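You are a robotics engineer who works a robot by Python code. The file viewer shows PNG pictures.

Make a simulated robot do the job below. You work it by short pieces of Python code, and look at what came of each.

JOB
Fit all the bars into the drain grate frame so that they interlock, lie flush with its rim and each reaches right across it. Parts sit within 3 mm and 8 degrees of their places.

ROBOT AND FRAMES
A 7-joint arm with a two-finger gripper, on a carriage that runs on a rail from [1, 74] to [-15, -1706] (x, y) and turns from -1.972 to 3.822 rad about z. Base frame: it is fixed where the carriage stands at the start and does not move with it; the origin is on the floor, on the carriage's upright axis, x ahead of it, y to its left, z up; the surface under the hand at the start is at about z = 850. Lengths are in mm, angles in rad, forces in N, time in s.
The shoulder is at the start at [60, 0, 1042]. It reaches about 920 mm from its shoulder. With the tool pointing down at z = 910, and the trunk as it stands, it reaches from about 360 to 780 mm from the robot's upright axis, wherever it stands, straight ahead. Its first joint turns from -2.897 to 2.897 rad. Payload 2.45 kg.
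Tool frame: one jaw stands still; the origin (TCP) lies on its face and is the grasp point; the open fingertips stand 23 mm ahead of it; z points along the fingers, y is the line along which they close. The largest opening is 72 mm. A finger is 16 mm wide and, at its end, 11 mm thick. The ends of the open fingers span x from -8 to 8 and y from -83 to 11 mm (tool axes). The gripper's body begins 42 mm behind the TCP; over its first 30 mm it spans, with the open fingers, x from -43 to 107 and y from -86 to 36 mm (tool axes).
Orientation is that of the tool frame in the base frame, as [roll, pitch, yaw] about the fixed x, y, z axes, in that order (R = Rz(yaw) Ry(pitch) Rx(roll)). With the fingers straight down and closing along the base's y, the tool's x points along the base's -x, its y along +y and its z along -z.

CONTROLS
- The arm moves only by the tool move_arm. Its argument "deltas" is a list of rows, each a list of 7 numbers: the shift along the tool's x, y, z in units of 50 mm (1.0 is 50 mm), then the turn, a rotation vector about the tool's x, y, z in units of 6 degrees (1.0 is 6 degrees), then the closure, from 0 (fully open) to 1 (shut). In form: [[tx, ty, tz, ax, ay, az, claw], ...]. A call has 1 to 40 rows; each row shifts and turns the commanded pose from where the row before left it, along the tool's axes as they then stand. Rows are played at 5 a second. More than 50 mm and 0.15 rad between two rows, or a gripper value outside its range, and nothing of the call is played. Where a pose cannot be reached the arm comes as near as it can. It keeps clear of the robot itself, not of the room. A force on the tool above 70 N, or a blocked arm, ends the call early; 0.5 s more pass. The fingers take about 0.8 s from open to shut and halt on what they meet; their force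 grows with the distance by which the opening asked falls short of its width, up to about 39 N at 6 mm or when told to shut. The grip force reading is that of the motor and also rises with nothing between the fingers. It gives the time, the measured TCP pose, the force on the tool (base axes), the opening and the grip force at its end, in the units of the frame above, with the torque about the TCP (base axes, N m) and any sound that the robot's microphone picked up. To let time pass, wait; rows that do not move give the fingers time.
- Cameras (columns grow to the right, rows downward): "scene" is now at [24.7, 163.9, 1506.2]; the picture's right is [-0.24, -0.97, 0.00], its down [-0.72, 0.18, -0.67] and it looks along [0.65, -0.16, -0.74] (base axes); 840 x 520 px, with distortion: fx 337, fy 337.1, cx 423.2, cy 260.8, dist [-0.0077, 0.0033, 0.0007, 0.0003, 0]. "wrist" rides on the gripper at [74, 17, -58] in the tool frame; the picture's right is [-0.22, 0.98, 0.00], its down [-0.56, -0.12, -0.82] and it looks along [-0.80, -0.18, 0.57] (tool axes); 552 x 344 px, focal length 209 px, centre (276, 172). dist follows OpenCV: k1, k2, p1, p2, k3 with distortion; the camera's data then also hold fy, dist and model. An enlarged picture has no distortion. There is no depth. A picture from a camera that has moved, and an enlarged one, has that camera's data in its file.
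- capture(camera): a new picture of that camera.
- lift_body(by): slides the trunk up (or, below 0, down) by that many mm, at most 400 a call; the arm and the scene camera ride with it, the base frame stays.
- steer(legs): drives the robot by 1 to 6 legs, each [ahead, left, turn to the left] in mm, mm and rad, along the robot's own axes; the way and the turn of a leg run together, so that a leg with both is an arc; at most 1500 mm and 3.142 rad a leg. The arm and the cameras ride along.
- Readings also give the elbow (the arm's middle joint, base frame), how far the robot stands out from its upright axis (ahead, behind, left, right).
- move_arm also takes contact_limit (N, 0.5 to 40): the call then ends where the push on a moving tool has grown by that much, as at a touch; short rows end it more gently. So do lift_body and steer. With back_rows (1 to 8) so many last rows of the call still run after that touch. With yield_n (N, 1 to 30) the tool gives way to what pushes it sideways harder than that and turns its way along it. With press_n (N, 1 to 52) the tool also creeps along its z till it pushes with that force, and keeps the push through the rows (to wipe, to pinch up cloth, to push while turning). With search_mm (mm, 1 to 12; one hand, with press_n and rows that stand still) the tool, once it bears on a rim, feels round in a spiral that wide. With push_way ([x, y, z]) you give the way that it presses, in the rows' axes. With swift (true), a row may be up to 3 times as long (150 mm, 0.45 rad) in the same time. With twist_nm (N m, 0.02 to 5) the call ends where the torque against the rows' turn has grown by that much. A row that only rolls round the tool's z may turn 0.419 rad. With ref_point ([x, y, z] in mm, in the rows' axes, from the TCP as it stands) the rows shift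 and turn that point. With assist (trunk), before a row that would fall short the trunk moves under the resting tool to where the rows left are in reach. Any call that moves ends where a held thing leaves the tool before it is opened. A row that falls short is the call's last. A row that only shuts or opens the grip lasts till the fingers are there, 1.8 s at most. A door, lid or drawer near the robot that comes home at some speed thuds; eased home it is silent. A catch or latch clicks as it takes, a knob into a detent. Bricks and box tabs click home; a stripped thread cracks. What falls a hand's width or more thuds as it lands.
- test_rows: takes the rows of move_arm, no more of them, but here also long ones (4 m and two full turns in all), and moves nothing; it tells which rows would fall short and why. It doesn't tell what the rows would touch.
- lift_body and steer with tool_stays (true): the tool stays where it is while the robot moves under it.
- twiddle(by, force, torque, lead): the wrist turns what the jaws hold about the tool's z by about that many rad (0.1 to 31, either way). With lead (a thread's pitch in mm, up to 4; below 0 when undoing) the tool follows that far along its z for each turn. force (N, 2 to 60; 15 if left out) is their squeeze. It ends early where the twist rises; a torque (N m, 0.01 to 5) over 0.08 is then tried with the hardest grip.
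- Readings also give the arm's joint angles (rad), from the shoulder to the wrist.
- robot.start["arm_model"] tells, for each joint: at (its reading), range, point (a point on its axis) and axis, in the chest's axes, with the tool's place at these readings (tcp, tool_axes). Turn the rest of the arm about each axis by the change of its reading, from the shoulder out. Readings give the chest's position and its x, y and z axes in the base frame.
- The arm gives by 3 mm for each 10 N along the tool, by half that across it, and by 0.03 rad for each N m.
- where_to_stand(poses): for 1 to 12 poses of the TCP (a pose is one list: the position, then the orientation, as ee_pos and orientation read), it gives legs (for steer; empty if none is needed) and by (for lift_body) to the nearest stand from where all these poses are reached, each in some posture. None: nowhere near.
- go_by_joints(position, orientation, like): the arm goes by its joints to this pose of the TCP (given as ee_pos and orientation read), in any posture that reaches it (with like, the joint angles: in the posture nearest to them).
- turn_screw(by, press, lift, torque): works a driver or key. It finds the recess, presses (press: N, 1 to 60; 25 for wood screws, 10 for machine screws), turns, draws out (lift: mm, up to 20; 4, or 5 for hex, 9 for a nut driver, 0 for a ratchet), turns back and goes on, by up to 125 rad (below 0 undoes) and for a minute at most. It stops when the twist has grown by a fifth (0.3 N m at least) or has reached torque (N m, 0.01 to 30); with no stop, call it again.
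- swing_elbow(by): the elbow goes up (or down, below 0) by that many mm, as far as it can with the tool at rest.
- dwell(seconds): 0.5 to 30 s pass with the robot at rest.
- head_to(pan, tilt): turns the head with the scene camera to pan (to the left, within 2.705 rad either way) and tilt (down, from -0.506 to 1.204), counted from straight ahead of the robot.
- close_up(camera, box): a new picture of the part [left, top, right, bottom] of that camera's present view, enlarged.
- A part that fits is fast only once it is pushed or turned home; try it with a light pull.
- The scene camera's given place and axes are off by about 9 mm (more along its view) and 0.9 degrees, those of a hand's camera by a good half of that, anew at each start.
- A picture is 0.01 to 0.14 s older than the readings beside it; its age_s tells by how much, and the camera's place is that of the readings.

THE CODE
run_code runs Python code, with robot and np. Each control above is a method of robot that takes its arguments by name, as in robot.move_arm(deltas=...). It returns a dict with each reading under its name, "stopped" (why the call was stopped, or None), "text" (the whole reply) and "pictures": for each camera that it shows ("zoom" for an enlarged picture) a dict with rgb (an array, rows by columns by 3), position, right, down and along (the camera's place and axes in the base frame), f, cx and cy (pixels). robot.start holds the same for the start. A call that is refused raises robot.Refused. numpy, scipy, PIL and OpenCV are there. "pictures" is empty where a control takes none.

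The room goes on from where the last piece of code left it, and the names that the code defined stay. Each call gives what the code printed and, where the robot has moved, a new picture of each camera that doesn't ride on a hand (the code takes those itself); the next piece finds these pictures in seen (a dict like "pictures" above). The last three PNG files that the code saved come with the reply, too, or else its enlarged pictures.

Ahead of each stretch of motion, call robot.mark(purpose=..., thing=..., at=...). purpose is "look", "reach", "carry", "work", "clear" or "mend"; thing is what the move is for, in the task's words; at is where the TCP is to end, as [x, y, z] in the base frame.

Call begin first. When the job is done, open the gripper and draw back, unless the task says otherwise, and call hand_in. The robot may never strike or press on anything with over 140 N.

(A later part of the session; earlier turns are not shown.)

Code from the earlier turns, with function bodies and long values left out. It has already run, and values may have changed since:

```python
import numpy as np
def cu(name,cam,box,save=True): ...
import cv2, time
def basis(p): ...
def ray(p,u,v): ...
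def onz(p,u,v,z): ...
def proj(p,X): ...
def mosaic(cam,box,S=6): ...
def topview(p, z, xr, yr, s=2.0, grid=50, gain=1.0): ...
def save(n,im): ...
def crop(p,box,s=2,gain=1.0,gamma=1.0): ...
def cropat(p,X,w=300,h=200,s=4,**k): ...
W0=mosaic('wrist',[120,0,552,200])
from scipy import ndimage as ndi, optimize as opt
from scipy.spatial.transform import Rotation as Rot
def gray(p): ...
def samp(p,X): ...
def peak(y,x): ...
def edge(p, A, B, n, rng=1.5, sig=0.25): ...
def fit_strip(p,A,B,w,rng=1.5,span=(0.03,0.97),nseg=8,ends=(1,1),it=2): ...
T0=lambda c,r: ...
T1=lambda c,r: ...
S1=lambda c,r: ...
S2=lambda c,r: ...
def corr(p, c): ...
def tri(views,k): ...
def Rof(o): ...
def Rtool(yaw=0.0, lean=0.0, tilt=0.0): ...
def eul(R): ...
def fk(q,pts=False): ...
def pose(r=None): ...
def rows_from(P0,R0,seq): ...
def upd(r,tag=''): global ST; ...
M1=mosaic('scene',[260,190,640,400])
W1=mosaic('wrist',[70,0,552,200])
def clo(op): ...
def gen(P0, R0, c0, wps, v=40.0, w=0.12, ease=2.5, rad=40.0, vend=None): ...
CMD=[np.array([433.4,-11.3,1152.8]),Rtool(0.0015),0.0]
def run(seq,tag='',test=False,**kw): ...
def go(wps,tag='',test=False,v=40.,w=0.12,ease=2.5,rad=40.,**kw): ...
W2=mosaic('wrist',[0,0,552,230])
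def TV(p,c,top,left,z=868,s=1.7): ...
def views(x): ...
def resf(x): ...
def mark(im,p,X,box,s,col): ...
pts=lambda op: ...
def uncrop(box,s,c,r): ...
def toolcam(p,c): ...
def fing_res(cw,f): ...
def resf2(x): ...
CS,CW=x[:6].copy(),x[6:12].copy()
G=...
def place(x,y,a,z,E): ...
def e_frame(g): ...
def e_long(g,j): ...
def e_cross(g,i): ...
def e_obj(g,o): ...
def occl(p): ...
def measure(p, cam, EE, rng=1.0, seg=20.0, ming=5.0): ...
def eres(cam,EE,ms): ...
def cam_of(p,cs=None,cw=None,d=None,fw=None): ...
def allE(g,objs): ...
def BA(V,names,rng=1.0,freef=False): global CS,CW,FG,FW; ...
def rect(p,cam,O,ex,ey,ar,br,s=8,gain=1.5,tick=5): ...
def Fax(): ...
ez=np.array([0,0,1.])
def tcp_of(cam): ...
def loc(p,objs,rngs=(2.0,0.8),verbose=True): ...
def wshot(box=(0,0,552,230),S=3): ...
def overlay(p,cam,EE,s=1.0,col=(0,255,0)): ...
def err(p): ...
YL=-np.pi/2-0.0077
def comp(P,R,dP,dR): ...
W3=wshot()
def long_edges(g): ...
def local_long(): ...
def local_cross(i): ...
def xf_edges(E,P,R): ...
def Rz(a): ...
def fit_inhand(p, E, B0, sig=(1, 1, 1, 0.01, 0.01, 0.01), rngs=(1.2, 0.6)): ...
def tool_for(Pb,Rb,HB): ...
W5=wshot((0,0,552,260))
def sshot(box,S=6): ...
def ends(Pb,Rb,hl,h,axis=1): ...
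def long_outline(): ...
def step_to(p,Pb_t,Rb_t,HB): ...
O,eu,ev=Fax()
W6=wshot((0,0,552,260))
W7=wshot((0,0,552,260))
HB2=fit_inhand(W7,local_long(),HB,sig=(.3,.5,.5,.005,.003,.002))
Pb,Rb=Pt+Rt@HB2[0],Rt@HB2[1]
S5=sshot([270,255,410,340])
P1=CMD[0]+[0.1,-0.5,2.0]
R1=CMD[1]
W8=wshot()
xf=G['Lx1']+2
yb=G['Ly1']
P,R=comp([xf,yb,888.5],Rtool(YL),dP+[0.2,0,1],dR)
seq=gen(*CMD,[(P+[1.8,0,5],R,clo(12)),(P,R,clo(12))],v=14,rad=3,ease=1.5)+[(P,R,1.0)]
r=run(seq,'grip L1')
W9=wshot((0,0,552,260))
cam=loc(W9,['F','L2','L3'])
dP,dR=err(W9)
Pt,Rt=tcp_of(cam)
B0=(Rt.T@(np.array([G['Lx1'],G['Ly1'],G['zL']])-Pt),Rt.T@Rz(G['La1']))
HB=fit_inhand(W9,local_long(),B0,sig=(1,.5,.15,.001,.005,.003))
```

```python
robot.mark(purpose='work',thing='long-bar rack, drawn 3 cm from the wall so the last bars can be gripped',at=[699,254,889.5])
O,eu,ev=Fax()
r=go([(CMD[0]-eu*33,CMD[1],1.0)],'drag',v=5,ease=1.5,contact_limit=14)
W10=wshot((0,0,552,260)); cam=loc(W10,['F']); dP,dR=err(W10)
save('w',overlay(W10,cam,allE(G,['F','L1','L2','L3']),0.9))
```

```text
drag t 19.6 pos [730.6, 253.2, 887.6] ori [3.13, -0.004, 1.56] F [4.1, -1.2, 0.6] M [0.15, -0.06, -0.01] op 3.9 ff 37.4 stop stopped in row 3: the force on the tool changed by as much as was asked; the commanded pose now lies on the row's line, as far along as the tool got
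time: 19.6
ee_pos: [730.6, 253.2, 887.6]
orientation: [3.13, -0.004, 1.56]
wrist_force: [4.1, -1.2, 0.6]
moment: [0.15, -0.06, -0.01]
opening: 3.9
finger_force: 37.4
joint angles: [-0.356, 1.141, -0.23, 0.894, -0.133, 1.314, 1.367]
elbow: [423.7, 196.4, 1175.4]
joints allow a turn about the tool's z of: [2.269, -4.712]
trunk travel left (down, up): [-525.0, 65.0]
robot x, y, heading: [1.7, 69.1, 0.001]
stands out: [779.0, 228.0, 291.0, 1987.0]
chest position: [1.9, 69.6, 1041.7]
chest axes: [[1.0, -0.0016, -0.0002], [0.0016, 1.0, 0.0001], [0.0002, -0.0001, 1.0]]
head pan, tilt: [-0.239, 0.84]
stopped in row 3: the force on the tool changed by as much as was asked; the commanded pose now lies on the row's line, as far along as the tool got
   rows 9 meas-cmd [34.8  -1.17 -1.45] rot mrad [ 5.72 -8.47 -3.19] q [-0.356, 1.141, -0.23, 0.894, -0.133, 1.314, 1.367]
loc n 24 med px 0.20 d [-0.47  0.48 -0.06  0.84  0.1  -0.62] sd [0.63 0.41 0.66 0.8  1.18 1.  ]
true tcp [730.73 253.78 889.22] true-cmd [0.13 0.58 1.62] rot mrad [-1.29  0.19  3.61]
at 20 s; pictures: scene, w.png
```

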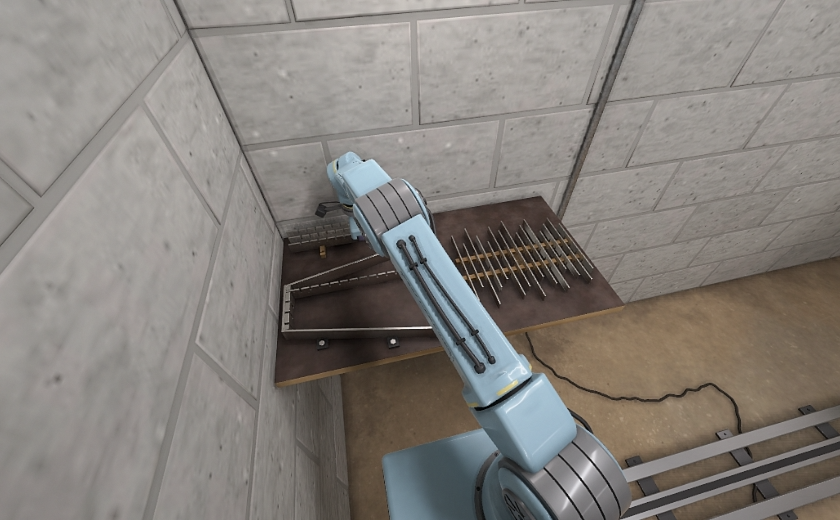

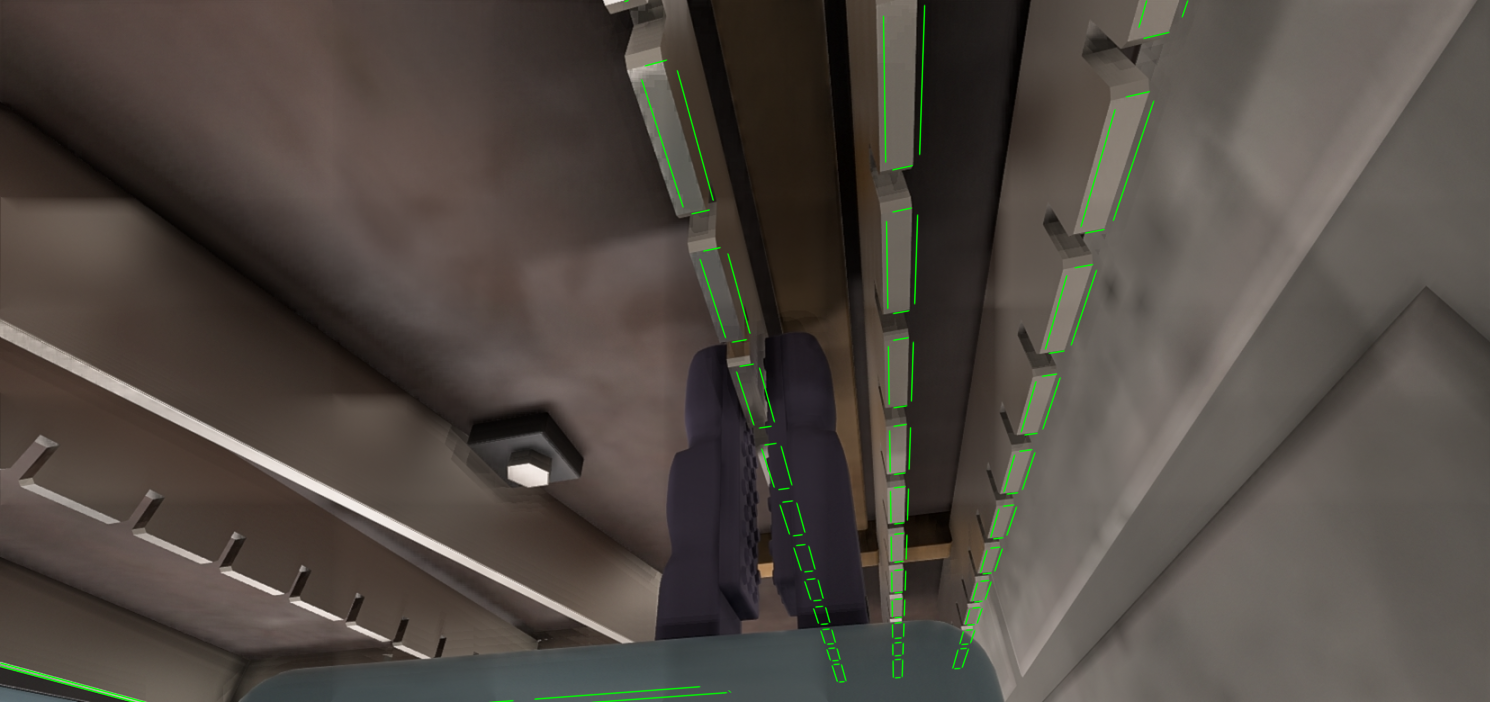

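```python
CMD[0]=W9['cmd'][0].copy(); CMD[1]=W9['cmd'][1].copy()
cam=loc(W10,['F','L2','L3']); dP,dR=err(W10)
HB=fit_inhand(W10,local_long(),HB,sig=(.3,.5,.3,.003,.003,.002))
print(Rot.from_matrix(HB[1]@Rtool(-np.pi/2)).as_rotvec()*1e3)
# the jaws set the bar's roll and yaw: same as for the first bar
rv=Rot.from_matrix(HB[1]@Rtool(-np.pi/2)).as_rotvec(); rv[0]=0; HB=(HB[0],Rot.from_rotvec(rv).as_matrix()@Rtool(-np.pi/2).T)
Pg,Rg=tool_for(O+eu*15+ez*34.5,Rz(G['fa']),HB)
robot.mark(purpose='carry',thing='second long bar into the second slots',at=(Pg-ez*34.5).tolist())
P,R=comp(Pg,Rg,np.array([2.3,-0.3,0.]),np.array([2.5,-2,0])*1e-3)
r=go([(CMD[0]+[0.6,0,52],CMD[1],1.0,22,18),(P+ez*16,R,1.0,14,38),(P,R,1.0,0,18)],'carry L1')
def held_check(objs,E,hl,h,axis):
    global HB,WW
    WW=wshot((0,0,552,260)); cam=loc(WW,objs); err(WW)
    HB=fit_inhand(WW,E,HB,sig=(.3,.5,.3,.005,.003,.002))
    Pt,Rt=tcp_of(cam); Pb,Rb=Pt+Rt@HB[0],Rt@HB[1]; ends(Pb,Rb,hl,h,axis)
    return cam,Pb,Rb
cam,Pb,Rb=held_check(['F','L2','L3'],local_long(),193.6,30,1); W11=WW
save('w',overlay(WW,cam,np.concatenate([allE(G,WW['objs']),xf_edges(local_long(),Pb,Rb)]),0.9))
S5=sshot([270,255,410,340]); sc=loc(S5,['F'])
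EB=xf_edges(np.concatenate([local_long(),*long_outline()]),Pb,Rb)
save('c1',overlay(S5,sc,np.concatenate([e_frame(G),EB]),3)[200:1100,100:1600])
```

```text
loc n 79 med px 0.12 d [ 0.19  0.55 -0.43  0.53 -0.1  -0.95] sd [0.08 0.07 0.09 0.51 0.44 0.43]
true tcp [731.4  253.86 889.53] true-cmd [ 2.6  -0.25  0.47] rot mrad [ 4.21 -7.83  0.44]
inhand n 12 med 0.13 [-0.01 -0.02 -0.07 -0.52 -0.07 -0.18] sd [0.08 0.12 0.18 2.86 3.   1.43] bar in tool [-0.96 -2.19  4.29]
[ 6.11 -3.67  0.01]
carry L1 t 22.1 pos [541.3, 255.5, 922.4] ori [-3.139, -0.003, 1.563] F [0.2, -0.9, -3.1] M [0.02, 0.02, 0.01] op 3.9 ff 37.0 stop None
   rows 11 meas-cmd [ 1.85 -0.09 -1.54] rot mrad [ 1.85  0.6  -0.18] q [-0.541, 0.691, -0.244, 1.791, 0.038, 0.805, 1.525]
loc n 68 med px 0.18 d [ 0.27 -0.33 -0.66 -0.29 -0.33 -0.74] sd [0.27 0.29 0.28 0.43 0.51 0.83]
true tcp [542.87 258.53 922.63] true-cmd [ 3.42  2.95 -1.31] rot mrad [-0.19  3.3   0.1 ]
inhand n 9 med 0.10 [-0.03 -0.03 -0.09 -0.97 -0.03 -0.13] sd [0.09 0.14 0.25 4.43 3.   1.52] bar in tool [-0.99 -2.22  4.38]
bottom ends in frame axes [[15.89, 196.7, 2.4], [15.89, 3.1, 3.12], [15.89, -190.5, 3.84]] rot [-3.7   5.24 -0.02]
loc n 65 med px 0.14 d [-0.12  0.25 -0.27 -0.06 -0.24 -0.02] sd [0.56 0.49 0.5  0.58 0.67 0.41]
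at 22 s; pictures: scene, w.png, c1.png
```

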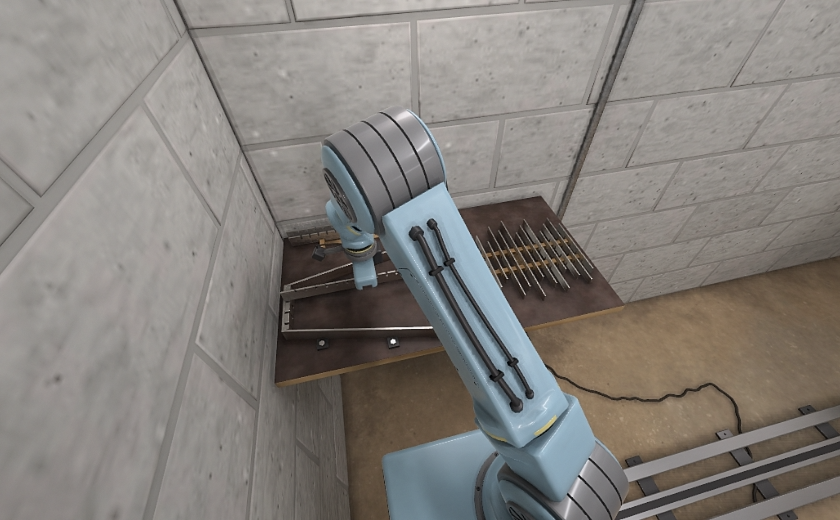

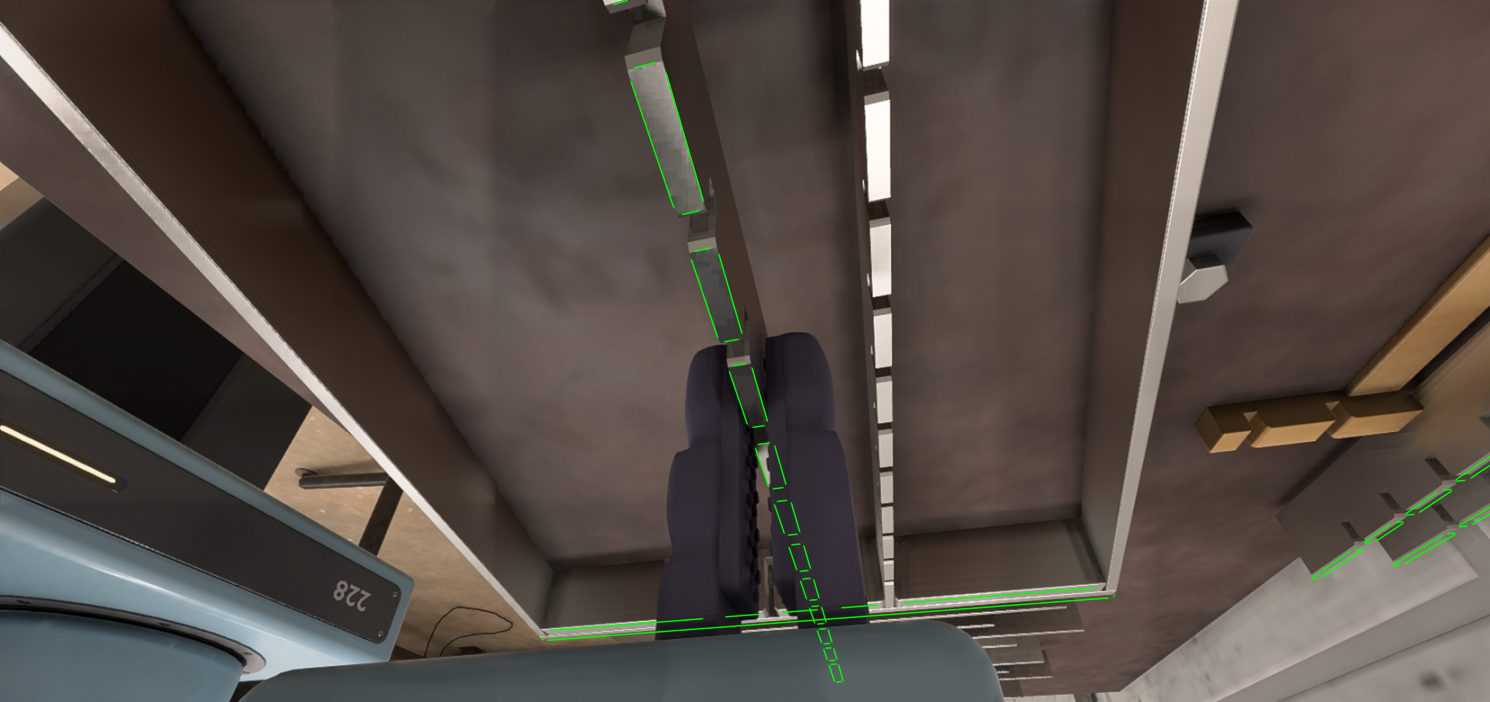

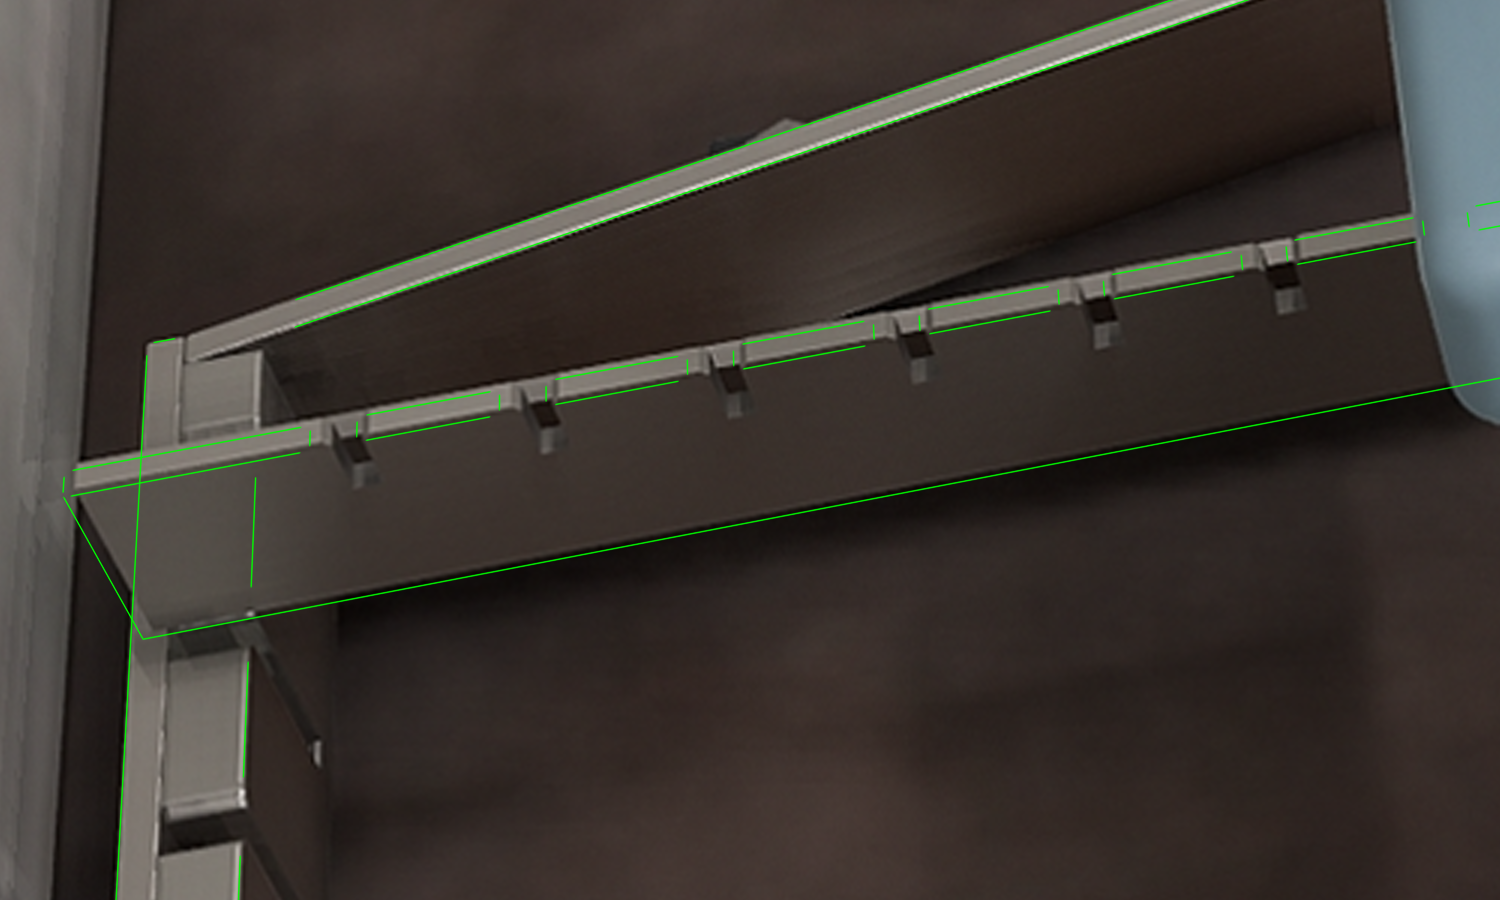

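```python
def measure(p,cam,EE,rng=1.0,seg=20.,ming=5.,minpx=2.0):
    g=gray(p); m=occl(p); H,W=g.shape; out=[]; Bm=basis(cam)
    for ei,(A,B,n) in enumerate(EE):
        L=np.linalg.norm(B-A); ns=max(1,int(round(L/seg)))
        for k in range(ns):
            a=A+(B-A)*k/ns; b=A+(B-A)*(k+1)/ns
            if min((a-cam['position'])@Bm[2],(b-cam['position'])@Bm[2])<20: continue
            ua,ub,um,un=proj(cam,[a,b,(a+b)/2,(a+b)/2+n]); d=ub-ua; l=np.linalg.norm(d)
            if l<1.5 or um[0]<0 or um[0]>W or um[1]<0 or um[1]>H: continue
            d/=l; nn=np.array([-d[1],d[0]]); sc=(un-um)@nn
            if sc<0: nn=-nn; sc=-sc
            if sc<0.55: continue
            R=max(rng*sc,minpx); o=np.arange(-R-3,R+3.01,0.25); t=np.linspace(0,1,min(40,max(3,int(l))))
            Q=ua+t[:,None,None]*(ub-ua)+o[None,:,None]*nn
            if Q.min()<1 or Q[...,0].max()>W-2 or Q[...,1].max()>H-2: continue
            if m[Q[...,1].astype(int),Q[...,0].astype(int)].any(): continue
            I=ndi.map_coordinates(g,[Q[...,1],Q[...,0]],order=1).mean(0)
            gr=-ndi.gaussian_filter1d(I,0.6/0.25,order=1,mode='nearest')/0.25; mm=np.abs(o)<=R
            e,s=peak(gr[mm],o[mm])
            if s<ming or abs(e)>R-0.3: continue
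            out.append((ei,*((ua+ub)/2+nn*e),sc))
    return np.array(out).reshape(-1,4)
def loc(p,objs,verbose=True,starts=None):
    p['objs']=objs; EE=allE(G,objs); best=None
    if starts is None:
        starts=[p.get('d',np.zeros(6)),np.zeros(6)]
        if p['cam']=='w':
            P,R=p['ee']; tc=toolcam(W0,CW); c0=cam_of(p,d=np.zeros(6)); Pc=P+[0.8,0.7,1.0]+R@tc['position']; Bc=basis(tc)@R.T
            d=np.r_[basis(c0)@(Pc-c0['position']),Rot.from_matrix((Bc@basis(c0).T).T).as_rotvec()]; starts=[p['d'],d,d/2]
    for d in starts:
        for rng,mp,sg in((2.5,7,2.0),(1.2,3.5,1.0),(0.6,2,1.0)):
            ms=measure(p,cam_of(p,d=d),EE,rng,seg=15,minpx=mp,ming=4)
            def f(d):
                e=eres(cam_of(p,d=d),EE,ms)/(sg*(0.25+0.06*ms[:,3])); return np.r_[np.sign(e)*np.sqrt(np.log1p(e*e)),d/[1,1,1,.002,.002,.002]]
            sol=opt.least_squares(f,d,x_scale=[1,1,1,.003,.003,.003]); d=sol.x
        e=eres(cam_of(p,d=d),EE,ms); score=np.exp(-(e/(0.25+0.06*ms[:,3]))**2).sum()
        if best is None or score>best[0]: best=(score,d,ms,e,sol)
    score,p['d'],p['ms'],e,sol=best
    if verbose: print('loc n',len(e),'score %.0f'%score,'med px %.2f'%np.median(abs(e)),'d',p['d']*[1,1,1,1e3,1e3,1e3],'sd',np.sqrt(np.diag(np.linalg.inv(sol.jac.T@sol.jac)))*[1,1,1,1e3,1e3,1e3])
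    return cam_of(p)
def fit_obj(ps,o,names,sig,rngs=(1.5,0.7)):
    x0=np.array([G[k] for k in names]); x=x0.copy()
    for rng in rngs:
        g=dict(G); g.update(zip(names,x)); MS=[measure(p,cam_of(p),e_obj(g,o),rng,seg=15,ming=4) for p in ps]; cams=[cam_of(p) for p in ps]
        def f(x):
            g=dict(G); g.update(zip(names,x)); E=e_obj(g,o); r=[(x-x0)/np.array(sig)]
            for c,ms in zip(cams,MS):
                e=eres(c,E,ms)/(0.25+0.06*ms[:,3]); r.append(np.sign(e)*np.sqrt(np.log1p(e*e)))
            return np.concatenate(r)
        sol=opt.least_squares(f,x,x_scale=sig); x=sol.x
    G.update(zip(names,x)); print(o,[len(m) for m in MS],dict(zip(names,np.round(x,4).tolist())),'sd',np.sqrt(np.diag(np.linalg.inv(sol.jac.T@sol.jac))).round(4).tolist())
def infr(x,y):
    O,eu,ev=Fax(); d=np.array([x,y,O[2]])-O; return round(float(d@eu),2),round(float(d@ev),2)
def set_long(j,u,v=0.):
    O,eu,ev=Fax(); X=O+eu*u+ev*v; G[f'Lx{j}'],G[f'Ly{j}'],G[f'La{j}']=X[0],X[1],G['fa']
set_long(0,44.8,0.3)
cam=loc(W11,['F','L2','L3']); loc(W8,['F','L1','L2','L3'])
fit_obj([W11,W8],'L0',['Lx0','Ly0','La0'],[1,1,.002]); print(infr(G['Lx0'],G['Ly0']))
cam=loc(W11,['F','L0','L2','L3']); err(W11)
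Pt,Rt=tcp_of(cam); Pb,Rb=Pt+Rt@HB[0],Rt@HB[1]; ends(Pb,Rb,193.6,30)
save('w',overlay(W11,cam,np.concatenate([allE(G,W11['objs']),xf_edges(local_long(),Pb,Rb)]),0.9))
EB=xf_edges(np.concatenate([local_long(),*long_outline()]),Pb,Rb)
save('c1',overlay(S5,sc,np.concatenate([e_frame(G),EB]),3)[200:1100,100:1600])
c5=cam_of(W5); save('c2',np.concatenate([rect(W,cam_of(W),[0,y,0],[1,0,0],ez,(685,795),(845,875),12,2) for W,y in((W11,149),(W8,149),(W5,149))],0))
```

```text
loc n 104 score 75 med px 0.17 d [ 0.43  1.18  0.45 -0.22  0.82  1.22] sd [0.07 0.1  0.07 0.28 0.23 0.21]
loc n 106 score 94 med px 0.06 d [ 0.95  0.29  0.06 -0.38 -0.56 -0.45] sd [0.05 0.06 0.07 0.37 0.23 0.25]
L0 [39, 30] {'Lx0': 569.165, 'Ly0': 254.575, 'La0': -0.0078} sd [0.0356, 0.0312, 0.0004]
(44.62, 0.44)
loc n 143 score 107 med px 0.15 d [ 0.42  1.21  0.47 -0.17  0.87  1.19] sd [0.04 0.05 0.03 0.23 0.19 0.16]
true tcp [542.74 256.71 923.24] true-cmd [ 3.29  1.12 -0.7 ] rot mrad [-0.58  1.06 -0.02]
bottom ends in frame axes [[15.88, 194.86, 2.94], [15.85, 1.27, 3.72], [15.82, -192.33, 4.51]] rot [-4.07  3.   -0.15]
at 22 s; pictures: w.png, c1.png, c2.png
```

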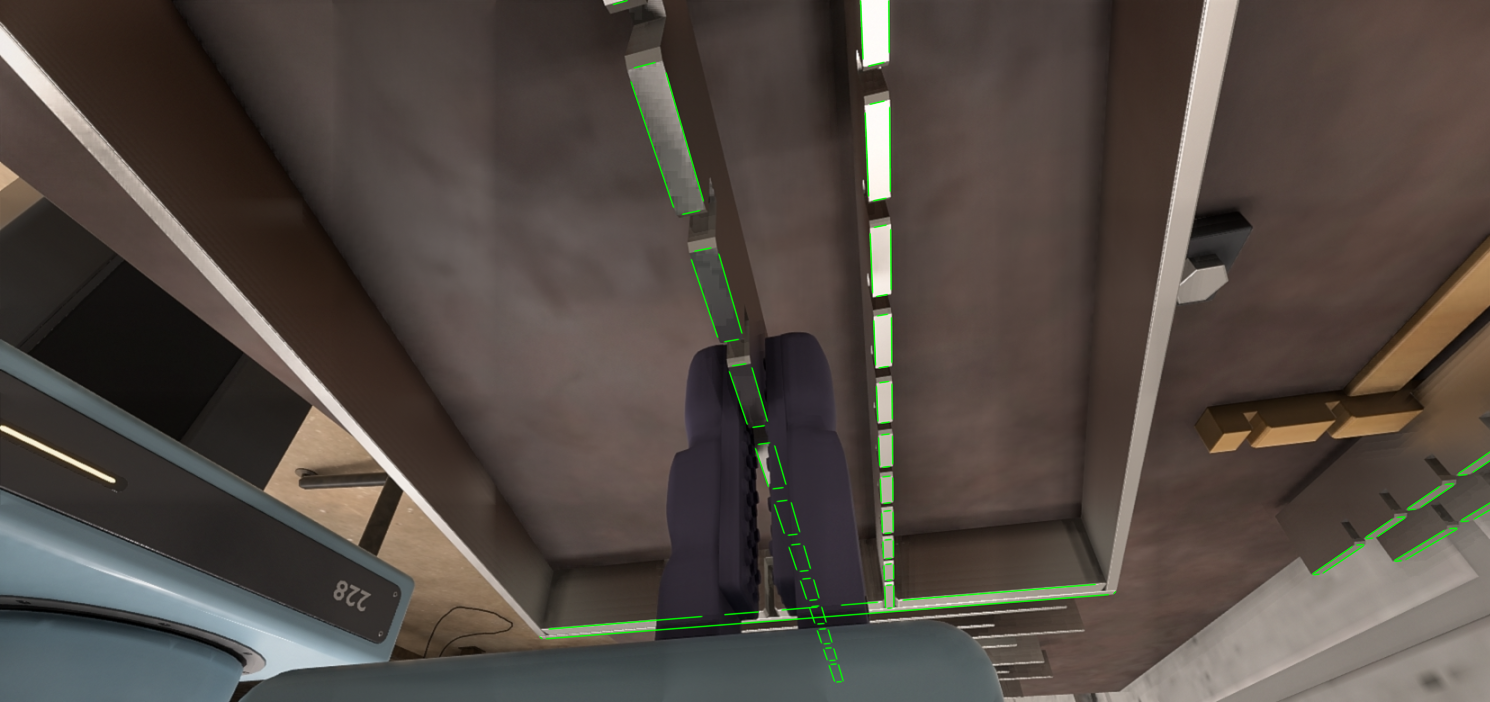

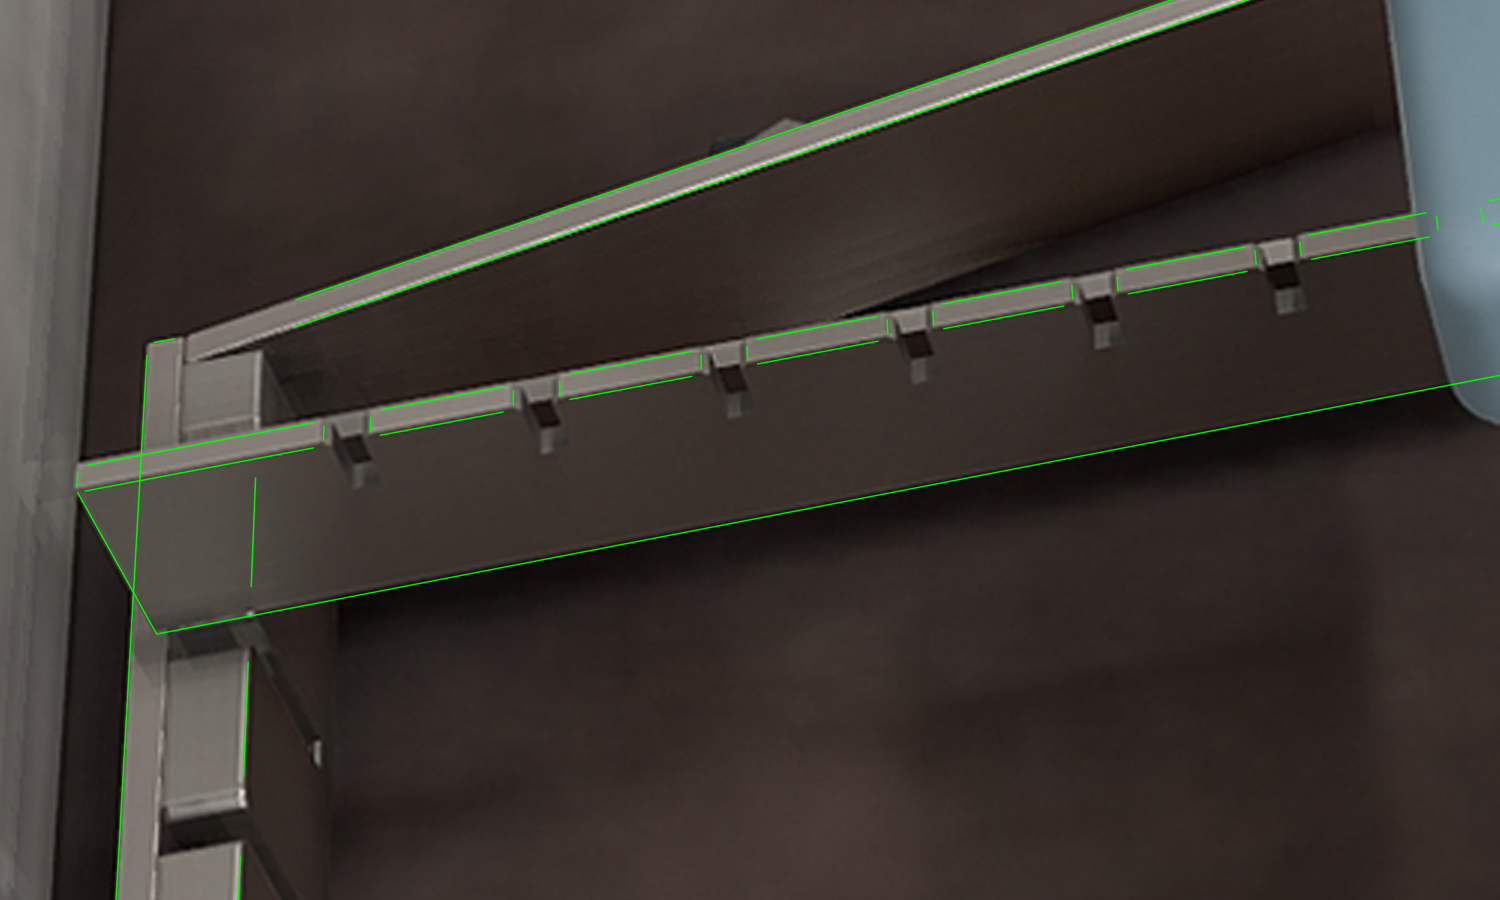

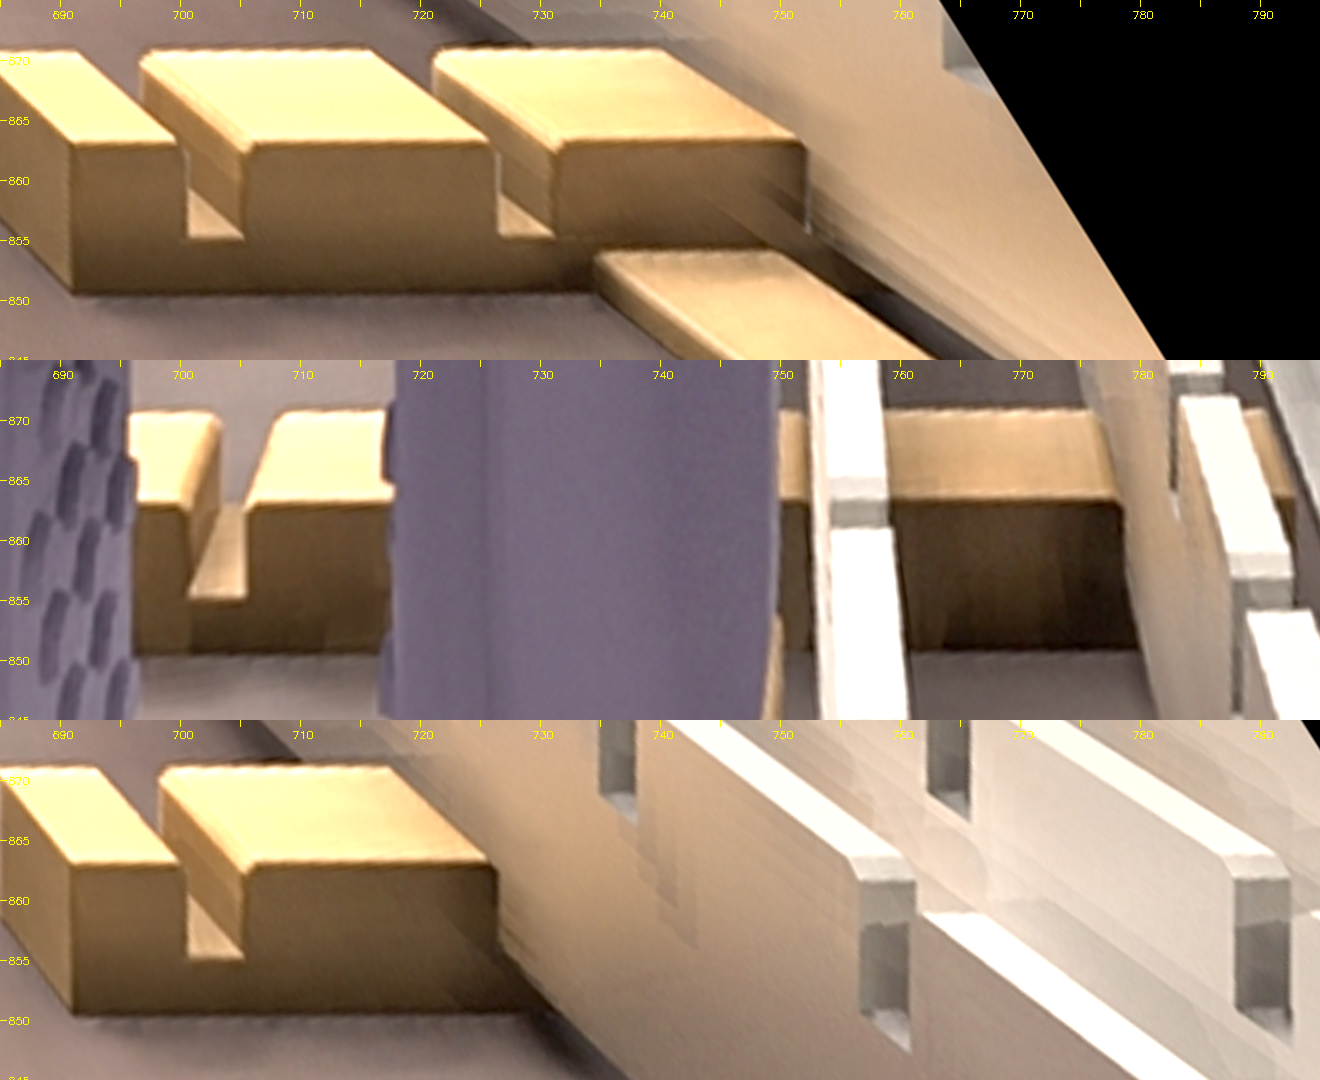

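```python
HB=(HB[0],HB[1]@Rot.from_rotvec([0.0015,0,0]).as_matrix())
Pa,R=step_to(W11,O+eu*15.1+ez*32,Rz(G['fa']),HB)
seq=gen(*CMD,[(Pa,R,1.0)],v=5,ease=1)+gen(Pa,R,1.0,[(Pa-ez*34,R,1.0)],v=5,ease=1)
r=run(seq,'insert L1',contact_limit=12)
cam,Pb,Rb=held_check(['F','L0','L2','L3'],local_long(),193.6,30,1); W12=WW
S5=sshot([270,255,410,340]); save('c2',cv2.resize(S5['rgb'],None,fx=1.6,fy=1.6,interpolation=cv2.INTER_CUBIC))
```

```text
true tcp [542.74 256.71 923.24] true-cmd [ 3.29  1.12 -0.7 ] rot mrad [-0.58  1.06 -0.02]
insert L1 t 24.4 pos [540.8, 253.5, 888.6] ori [3.141, -0.002, 1.562] F [3.4, -0.9, 2.2] M [-0.08, -0.03, -0.03] op 3.9 ff 37.2 stop None
   rows 10 meas-cmd [ 2.22 -0.69  0.37] rot mrad [-1.72  0.44 -1.34] q [-0.527, 0.747, -0.227, 1.812, 0.087, 0.71, 1.529]
loc n 96 score 70 med px 0.13 d [-0.48 -0.45 -0.45  1.92  1.17 -0.71] sd [0.05 0.05 0.04 0.34 0.23 0.24]
true tcp [541.27 254.86 889.53] true-cmd [2.69 0.67 1.31] rot mrad [-2.09  0.49 -0.21]
inhand n 12 med 0.07 [ 0.03 -0.01  0.15  0.64 -0.03  0.2 ] sd [0.08 0.14 0.18 4.47 3.   1.48] bar in tool [-1.   -2.19  4.23]
bottom ends in frame axes [[14.55, 193.1, -30.01], [14.55, -0.5, -29.84], [14.56, -194.1, -29.68]] rot [-0.86 -0.61  0.01]
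at 24 s; pictures: scene, c2.png
```

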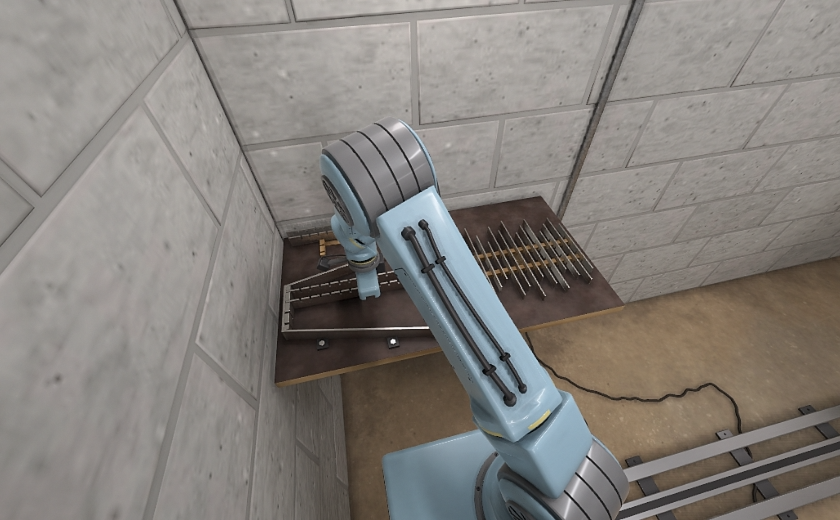

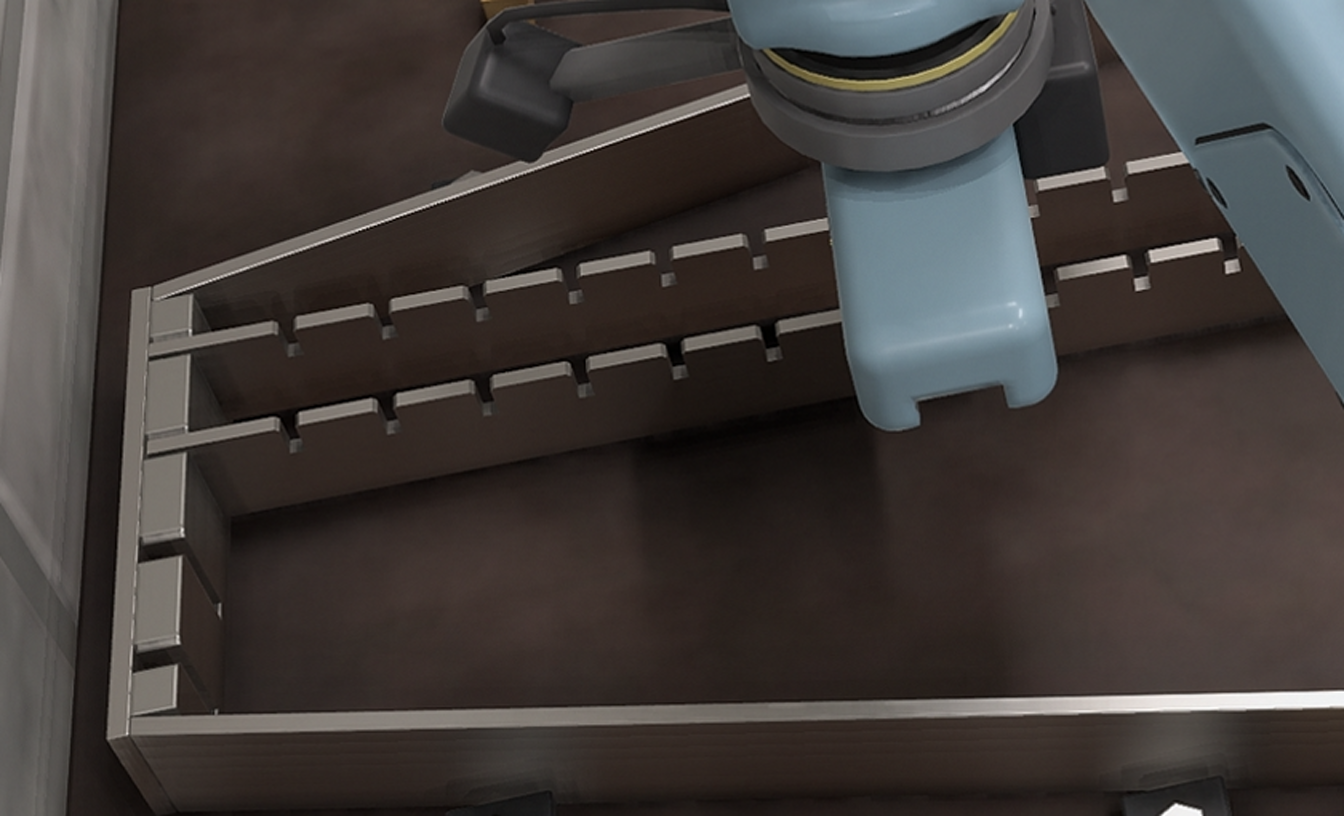

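```python
ims=[]
for W in (W2,W3,W8,W9):
    ims.append(rect(W,cam_of(W),[805+0.0076*(0-250),0,0],[0.0076,1,0],ez,(40,320),(865,945),4.5,1.3,10))
save('c1',np.concatenate(ims,0))
Pt,Rt=tcp_of(cam_of(W1))
save('c2',np.concatenate([rect(M1,cam_of(M1),Pt+Rt@[xx,0,0],Rt[:,1]*-1,-Rt[:,2],(-60,60),(0,120),5,1.3,10) for xx in(70,105)],1))
SH=sshot([300,195,400,305]); Pt,Rt=tcp_of(cam_of(W12))
save('c3',rect(SH,cam_of(SH),Pt+Rt@[0,13,0],-Rt[:,0],-Rt[:,2],(-140,70),(0,260),4,1.3,10))
```

```text
at 24 s; pictures: c1.png, c2.png, c3.png
```

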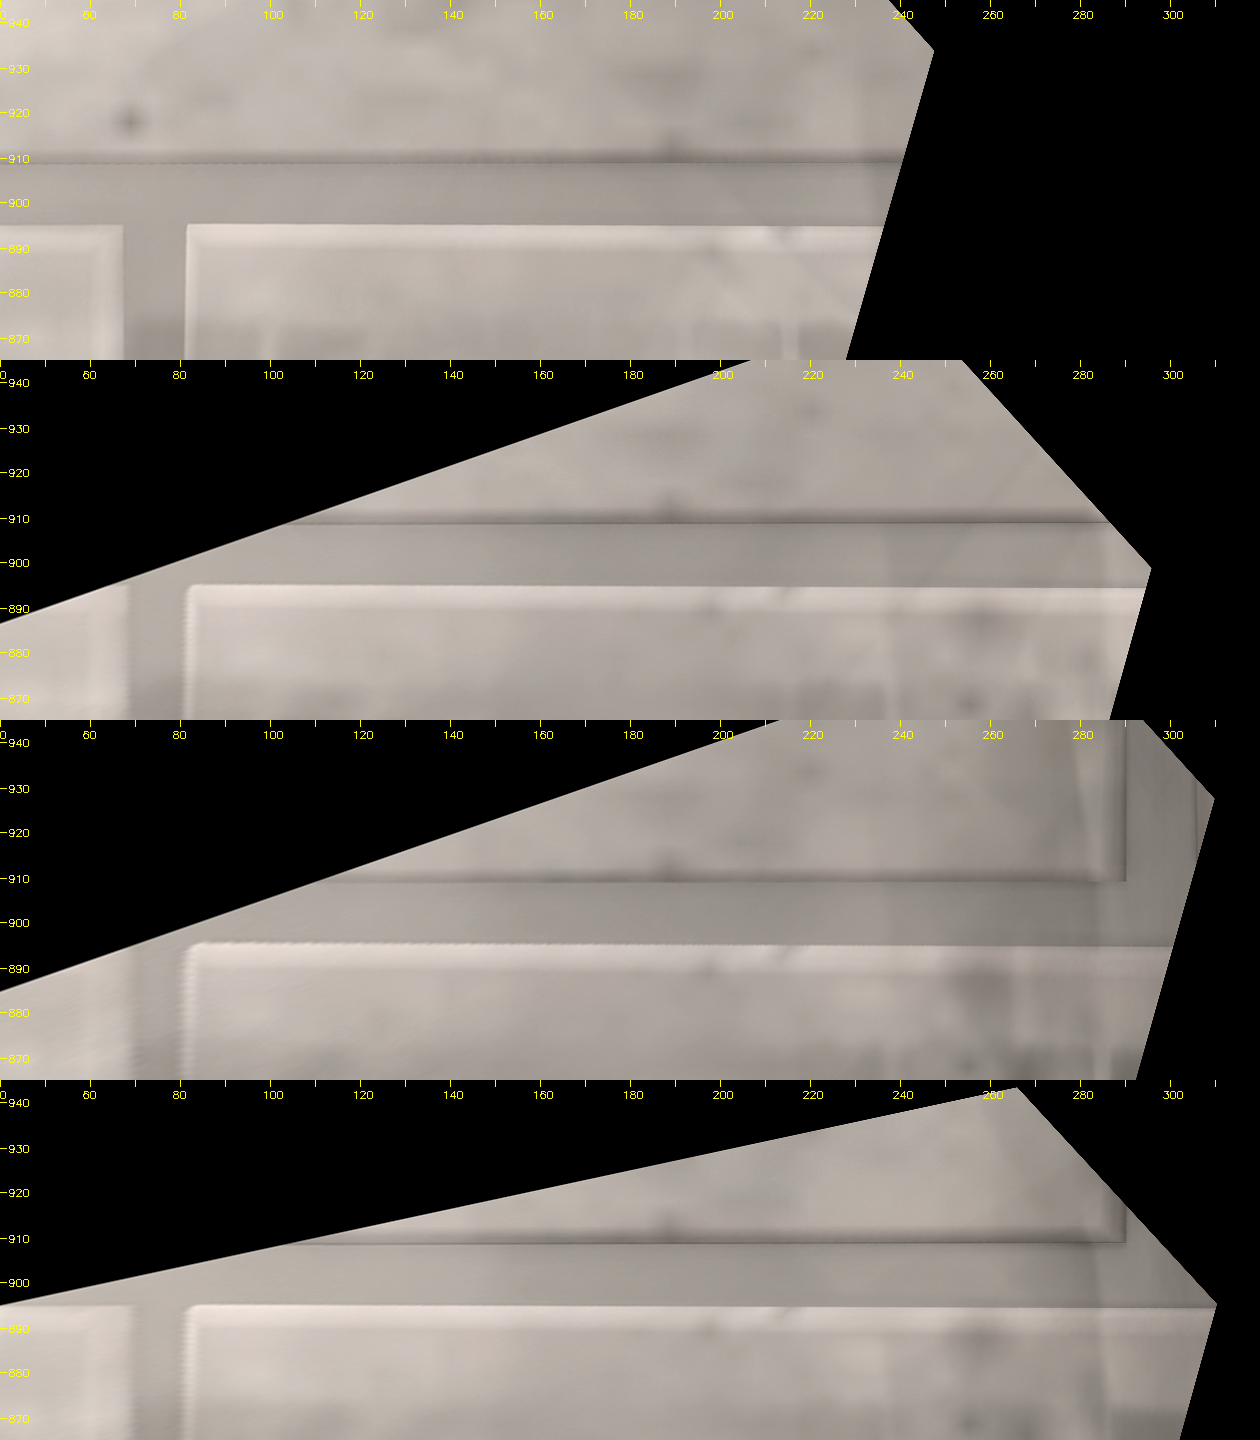

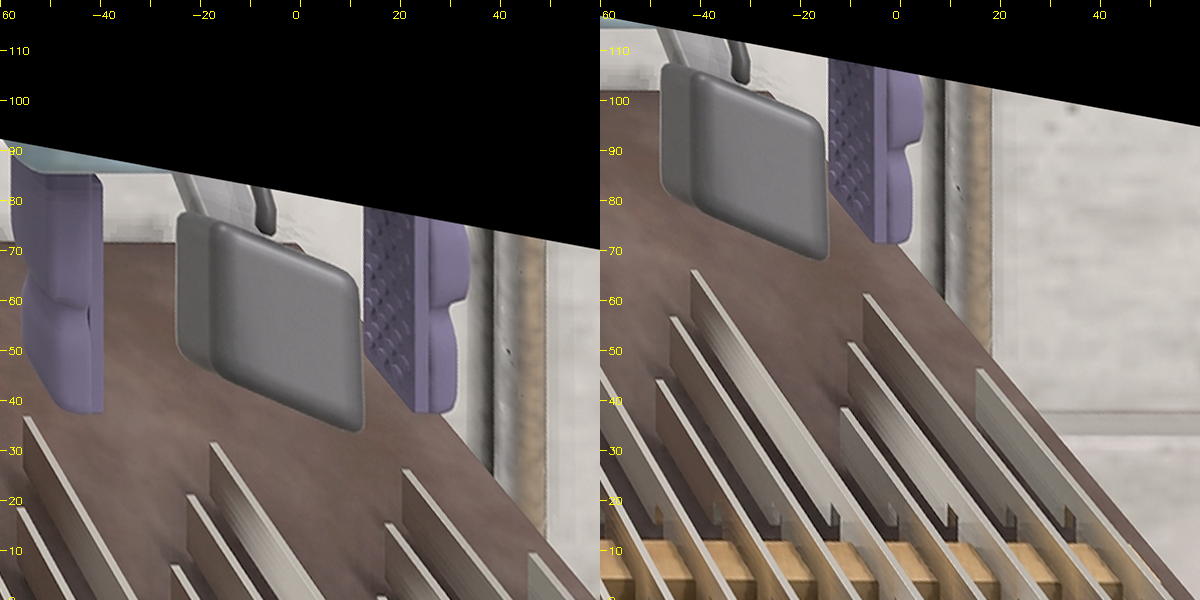

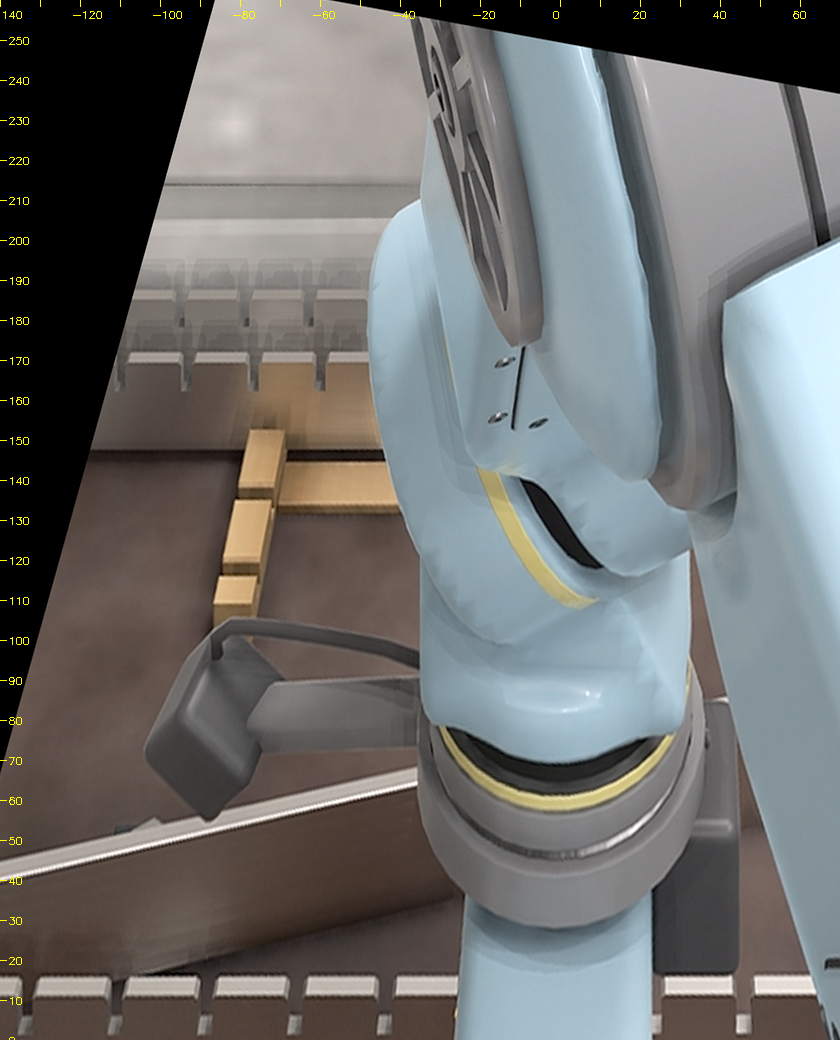

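```python
robot.mark(purpose='clear',thing='second long bar',at=[543,256,935])
P1=CMD[0]+[0.4,1.2,1.2]; R1=CMD[1]
r=run([(P1,R1,1.0),(P1,R1,1.0),(P1,R1,clo(12))],'release L1')
set_long(1,14.7,0.3)
th=np.radians(4.5); RT=Rtool(YL,0,-th); print(RT[:,2])
Pg=np.array([G['Lx2']+2+1.2,G['Ly2'],888.5]); Ph=Pg-RT[:,2]*30
robot.mark(purpose='reach',thing='third long bar',at=[755.3,252.7,888.5])
P,R=comp(Ph,RT,np.array([3.3,-0.5,-1.5]),np.array([1,3,0])*1e-3)
wps=[(P1+[1.5,0,3],R1,clo(12),2,10),(P1+[1.5,0,48],R1,clo(12),18,25),(P-RT[:,2]*16,R,clo(12),14,40),(P,R,clo(12),0,20)]
go(wps,test=True)
r=go(wps,'hover L2')
W13=wshot(); cam=loc(W13,['F','L0','L2','L3']); dP,dR=err(W13)
save('w',overlay(W13,cam,allE(G,W13['objs']),0.9)); print(r['stands out'])
```

```text
release L1 t 25.3 pos [541.3, 255.3, 887.8] ori [3.141, -0.002, 1.562] F [3.1, -0.5, 1.5] M [0.05, -0.02, 0.03] op 11.9 ff 0.0 stop None
   rows 3 meas-cmd [ 2.32 -0.09 -1.63] rot mrad [-1.72  0.44 -1.34] q [-0.531, 0.749, -0.227, 1.812, 0.087, 0.71, 1.532]
[ 0.08 -0.   -1.  ]
11 every row is in reach
hover L2 t 27.9 pos [754.3, 251.3, 917.4] ori [3.059, 0.003, 1.562] F [0.0, -0.5, 0.6] M [-0.06, 0.05, 0.0] op 11.9 ff 0.0 stop None
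   rows 11 meas-cmd [ 0.81 -1.96 -2.51] rot mrad [-2.03 -1.03 -1.09] q [-0.36, 1.155, -0.283, 0.78, -0.129, 1.361, 1.351]
loc n 87 score 69 med px 0.10 d [ 0.46  0.95 -0.01  1.26 -0.38  0.94] sd [0.07 0.08 0.07 0.45 0.35 0.22]
true tcp [755.3  252.73 918.86] true-cmd [ 1.81 -0.53 -1.04] rot mrad [-3.8   0.02 -2.38]
[789.0, 228.0, 290.0, 1987.0]
at 28 s; pictures: scene, w.png
```

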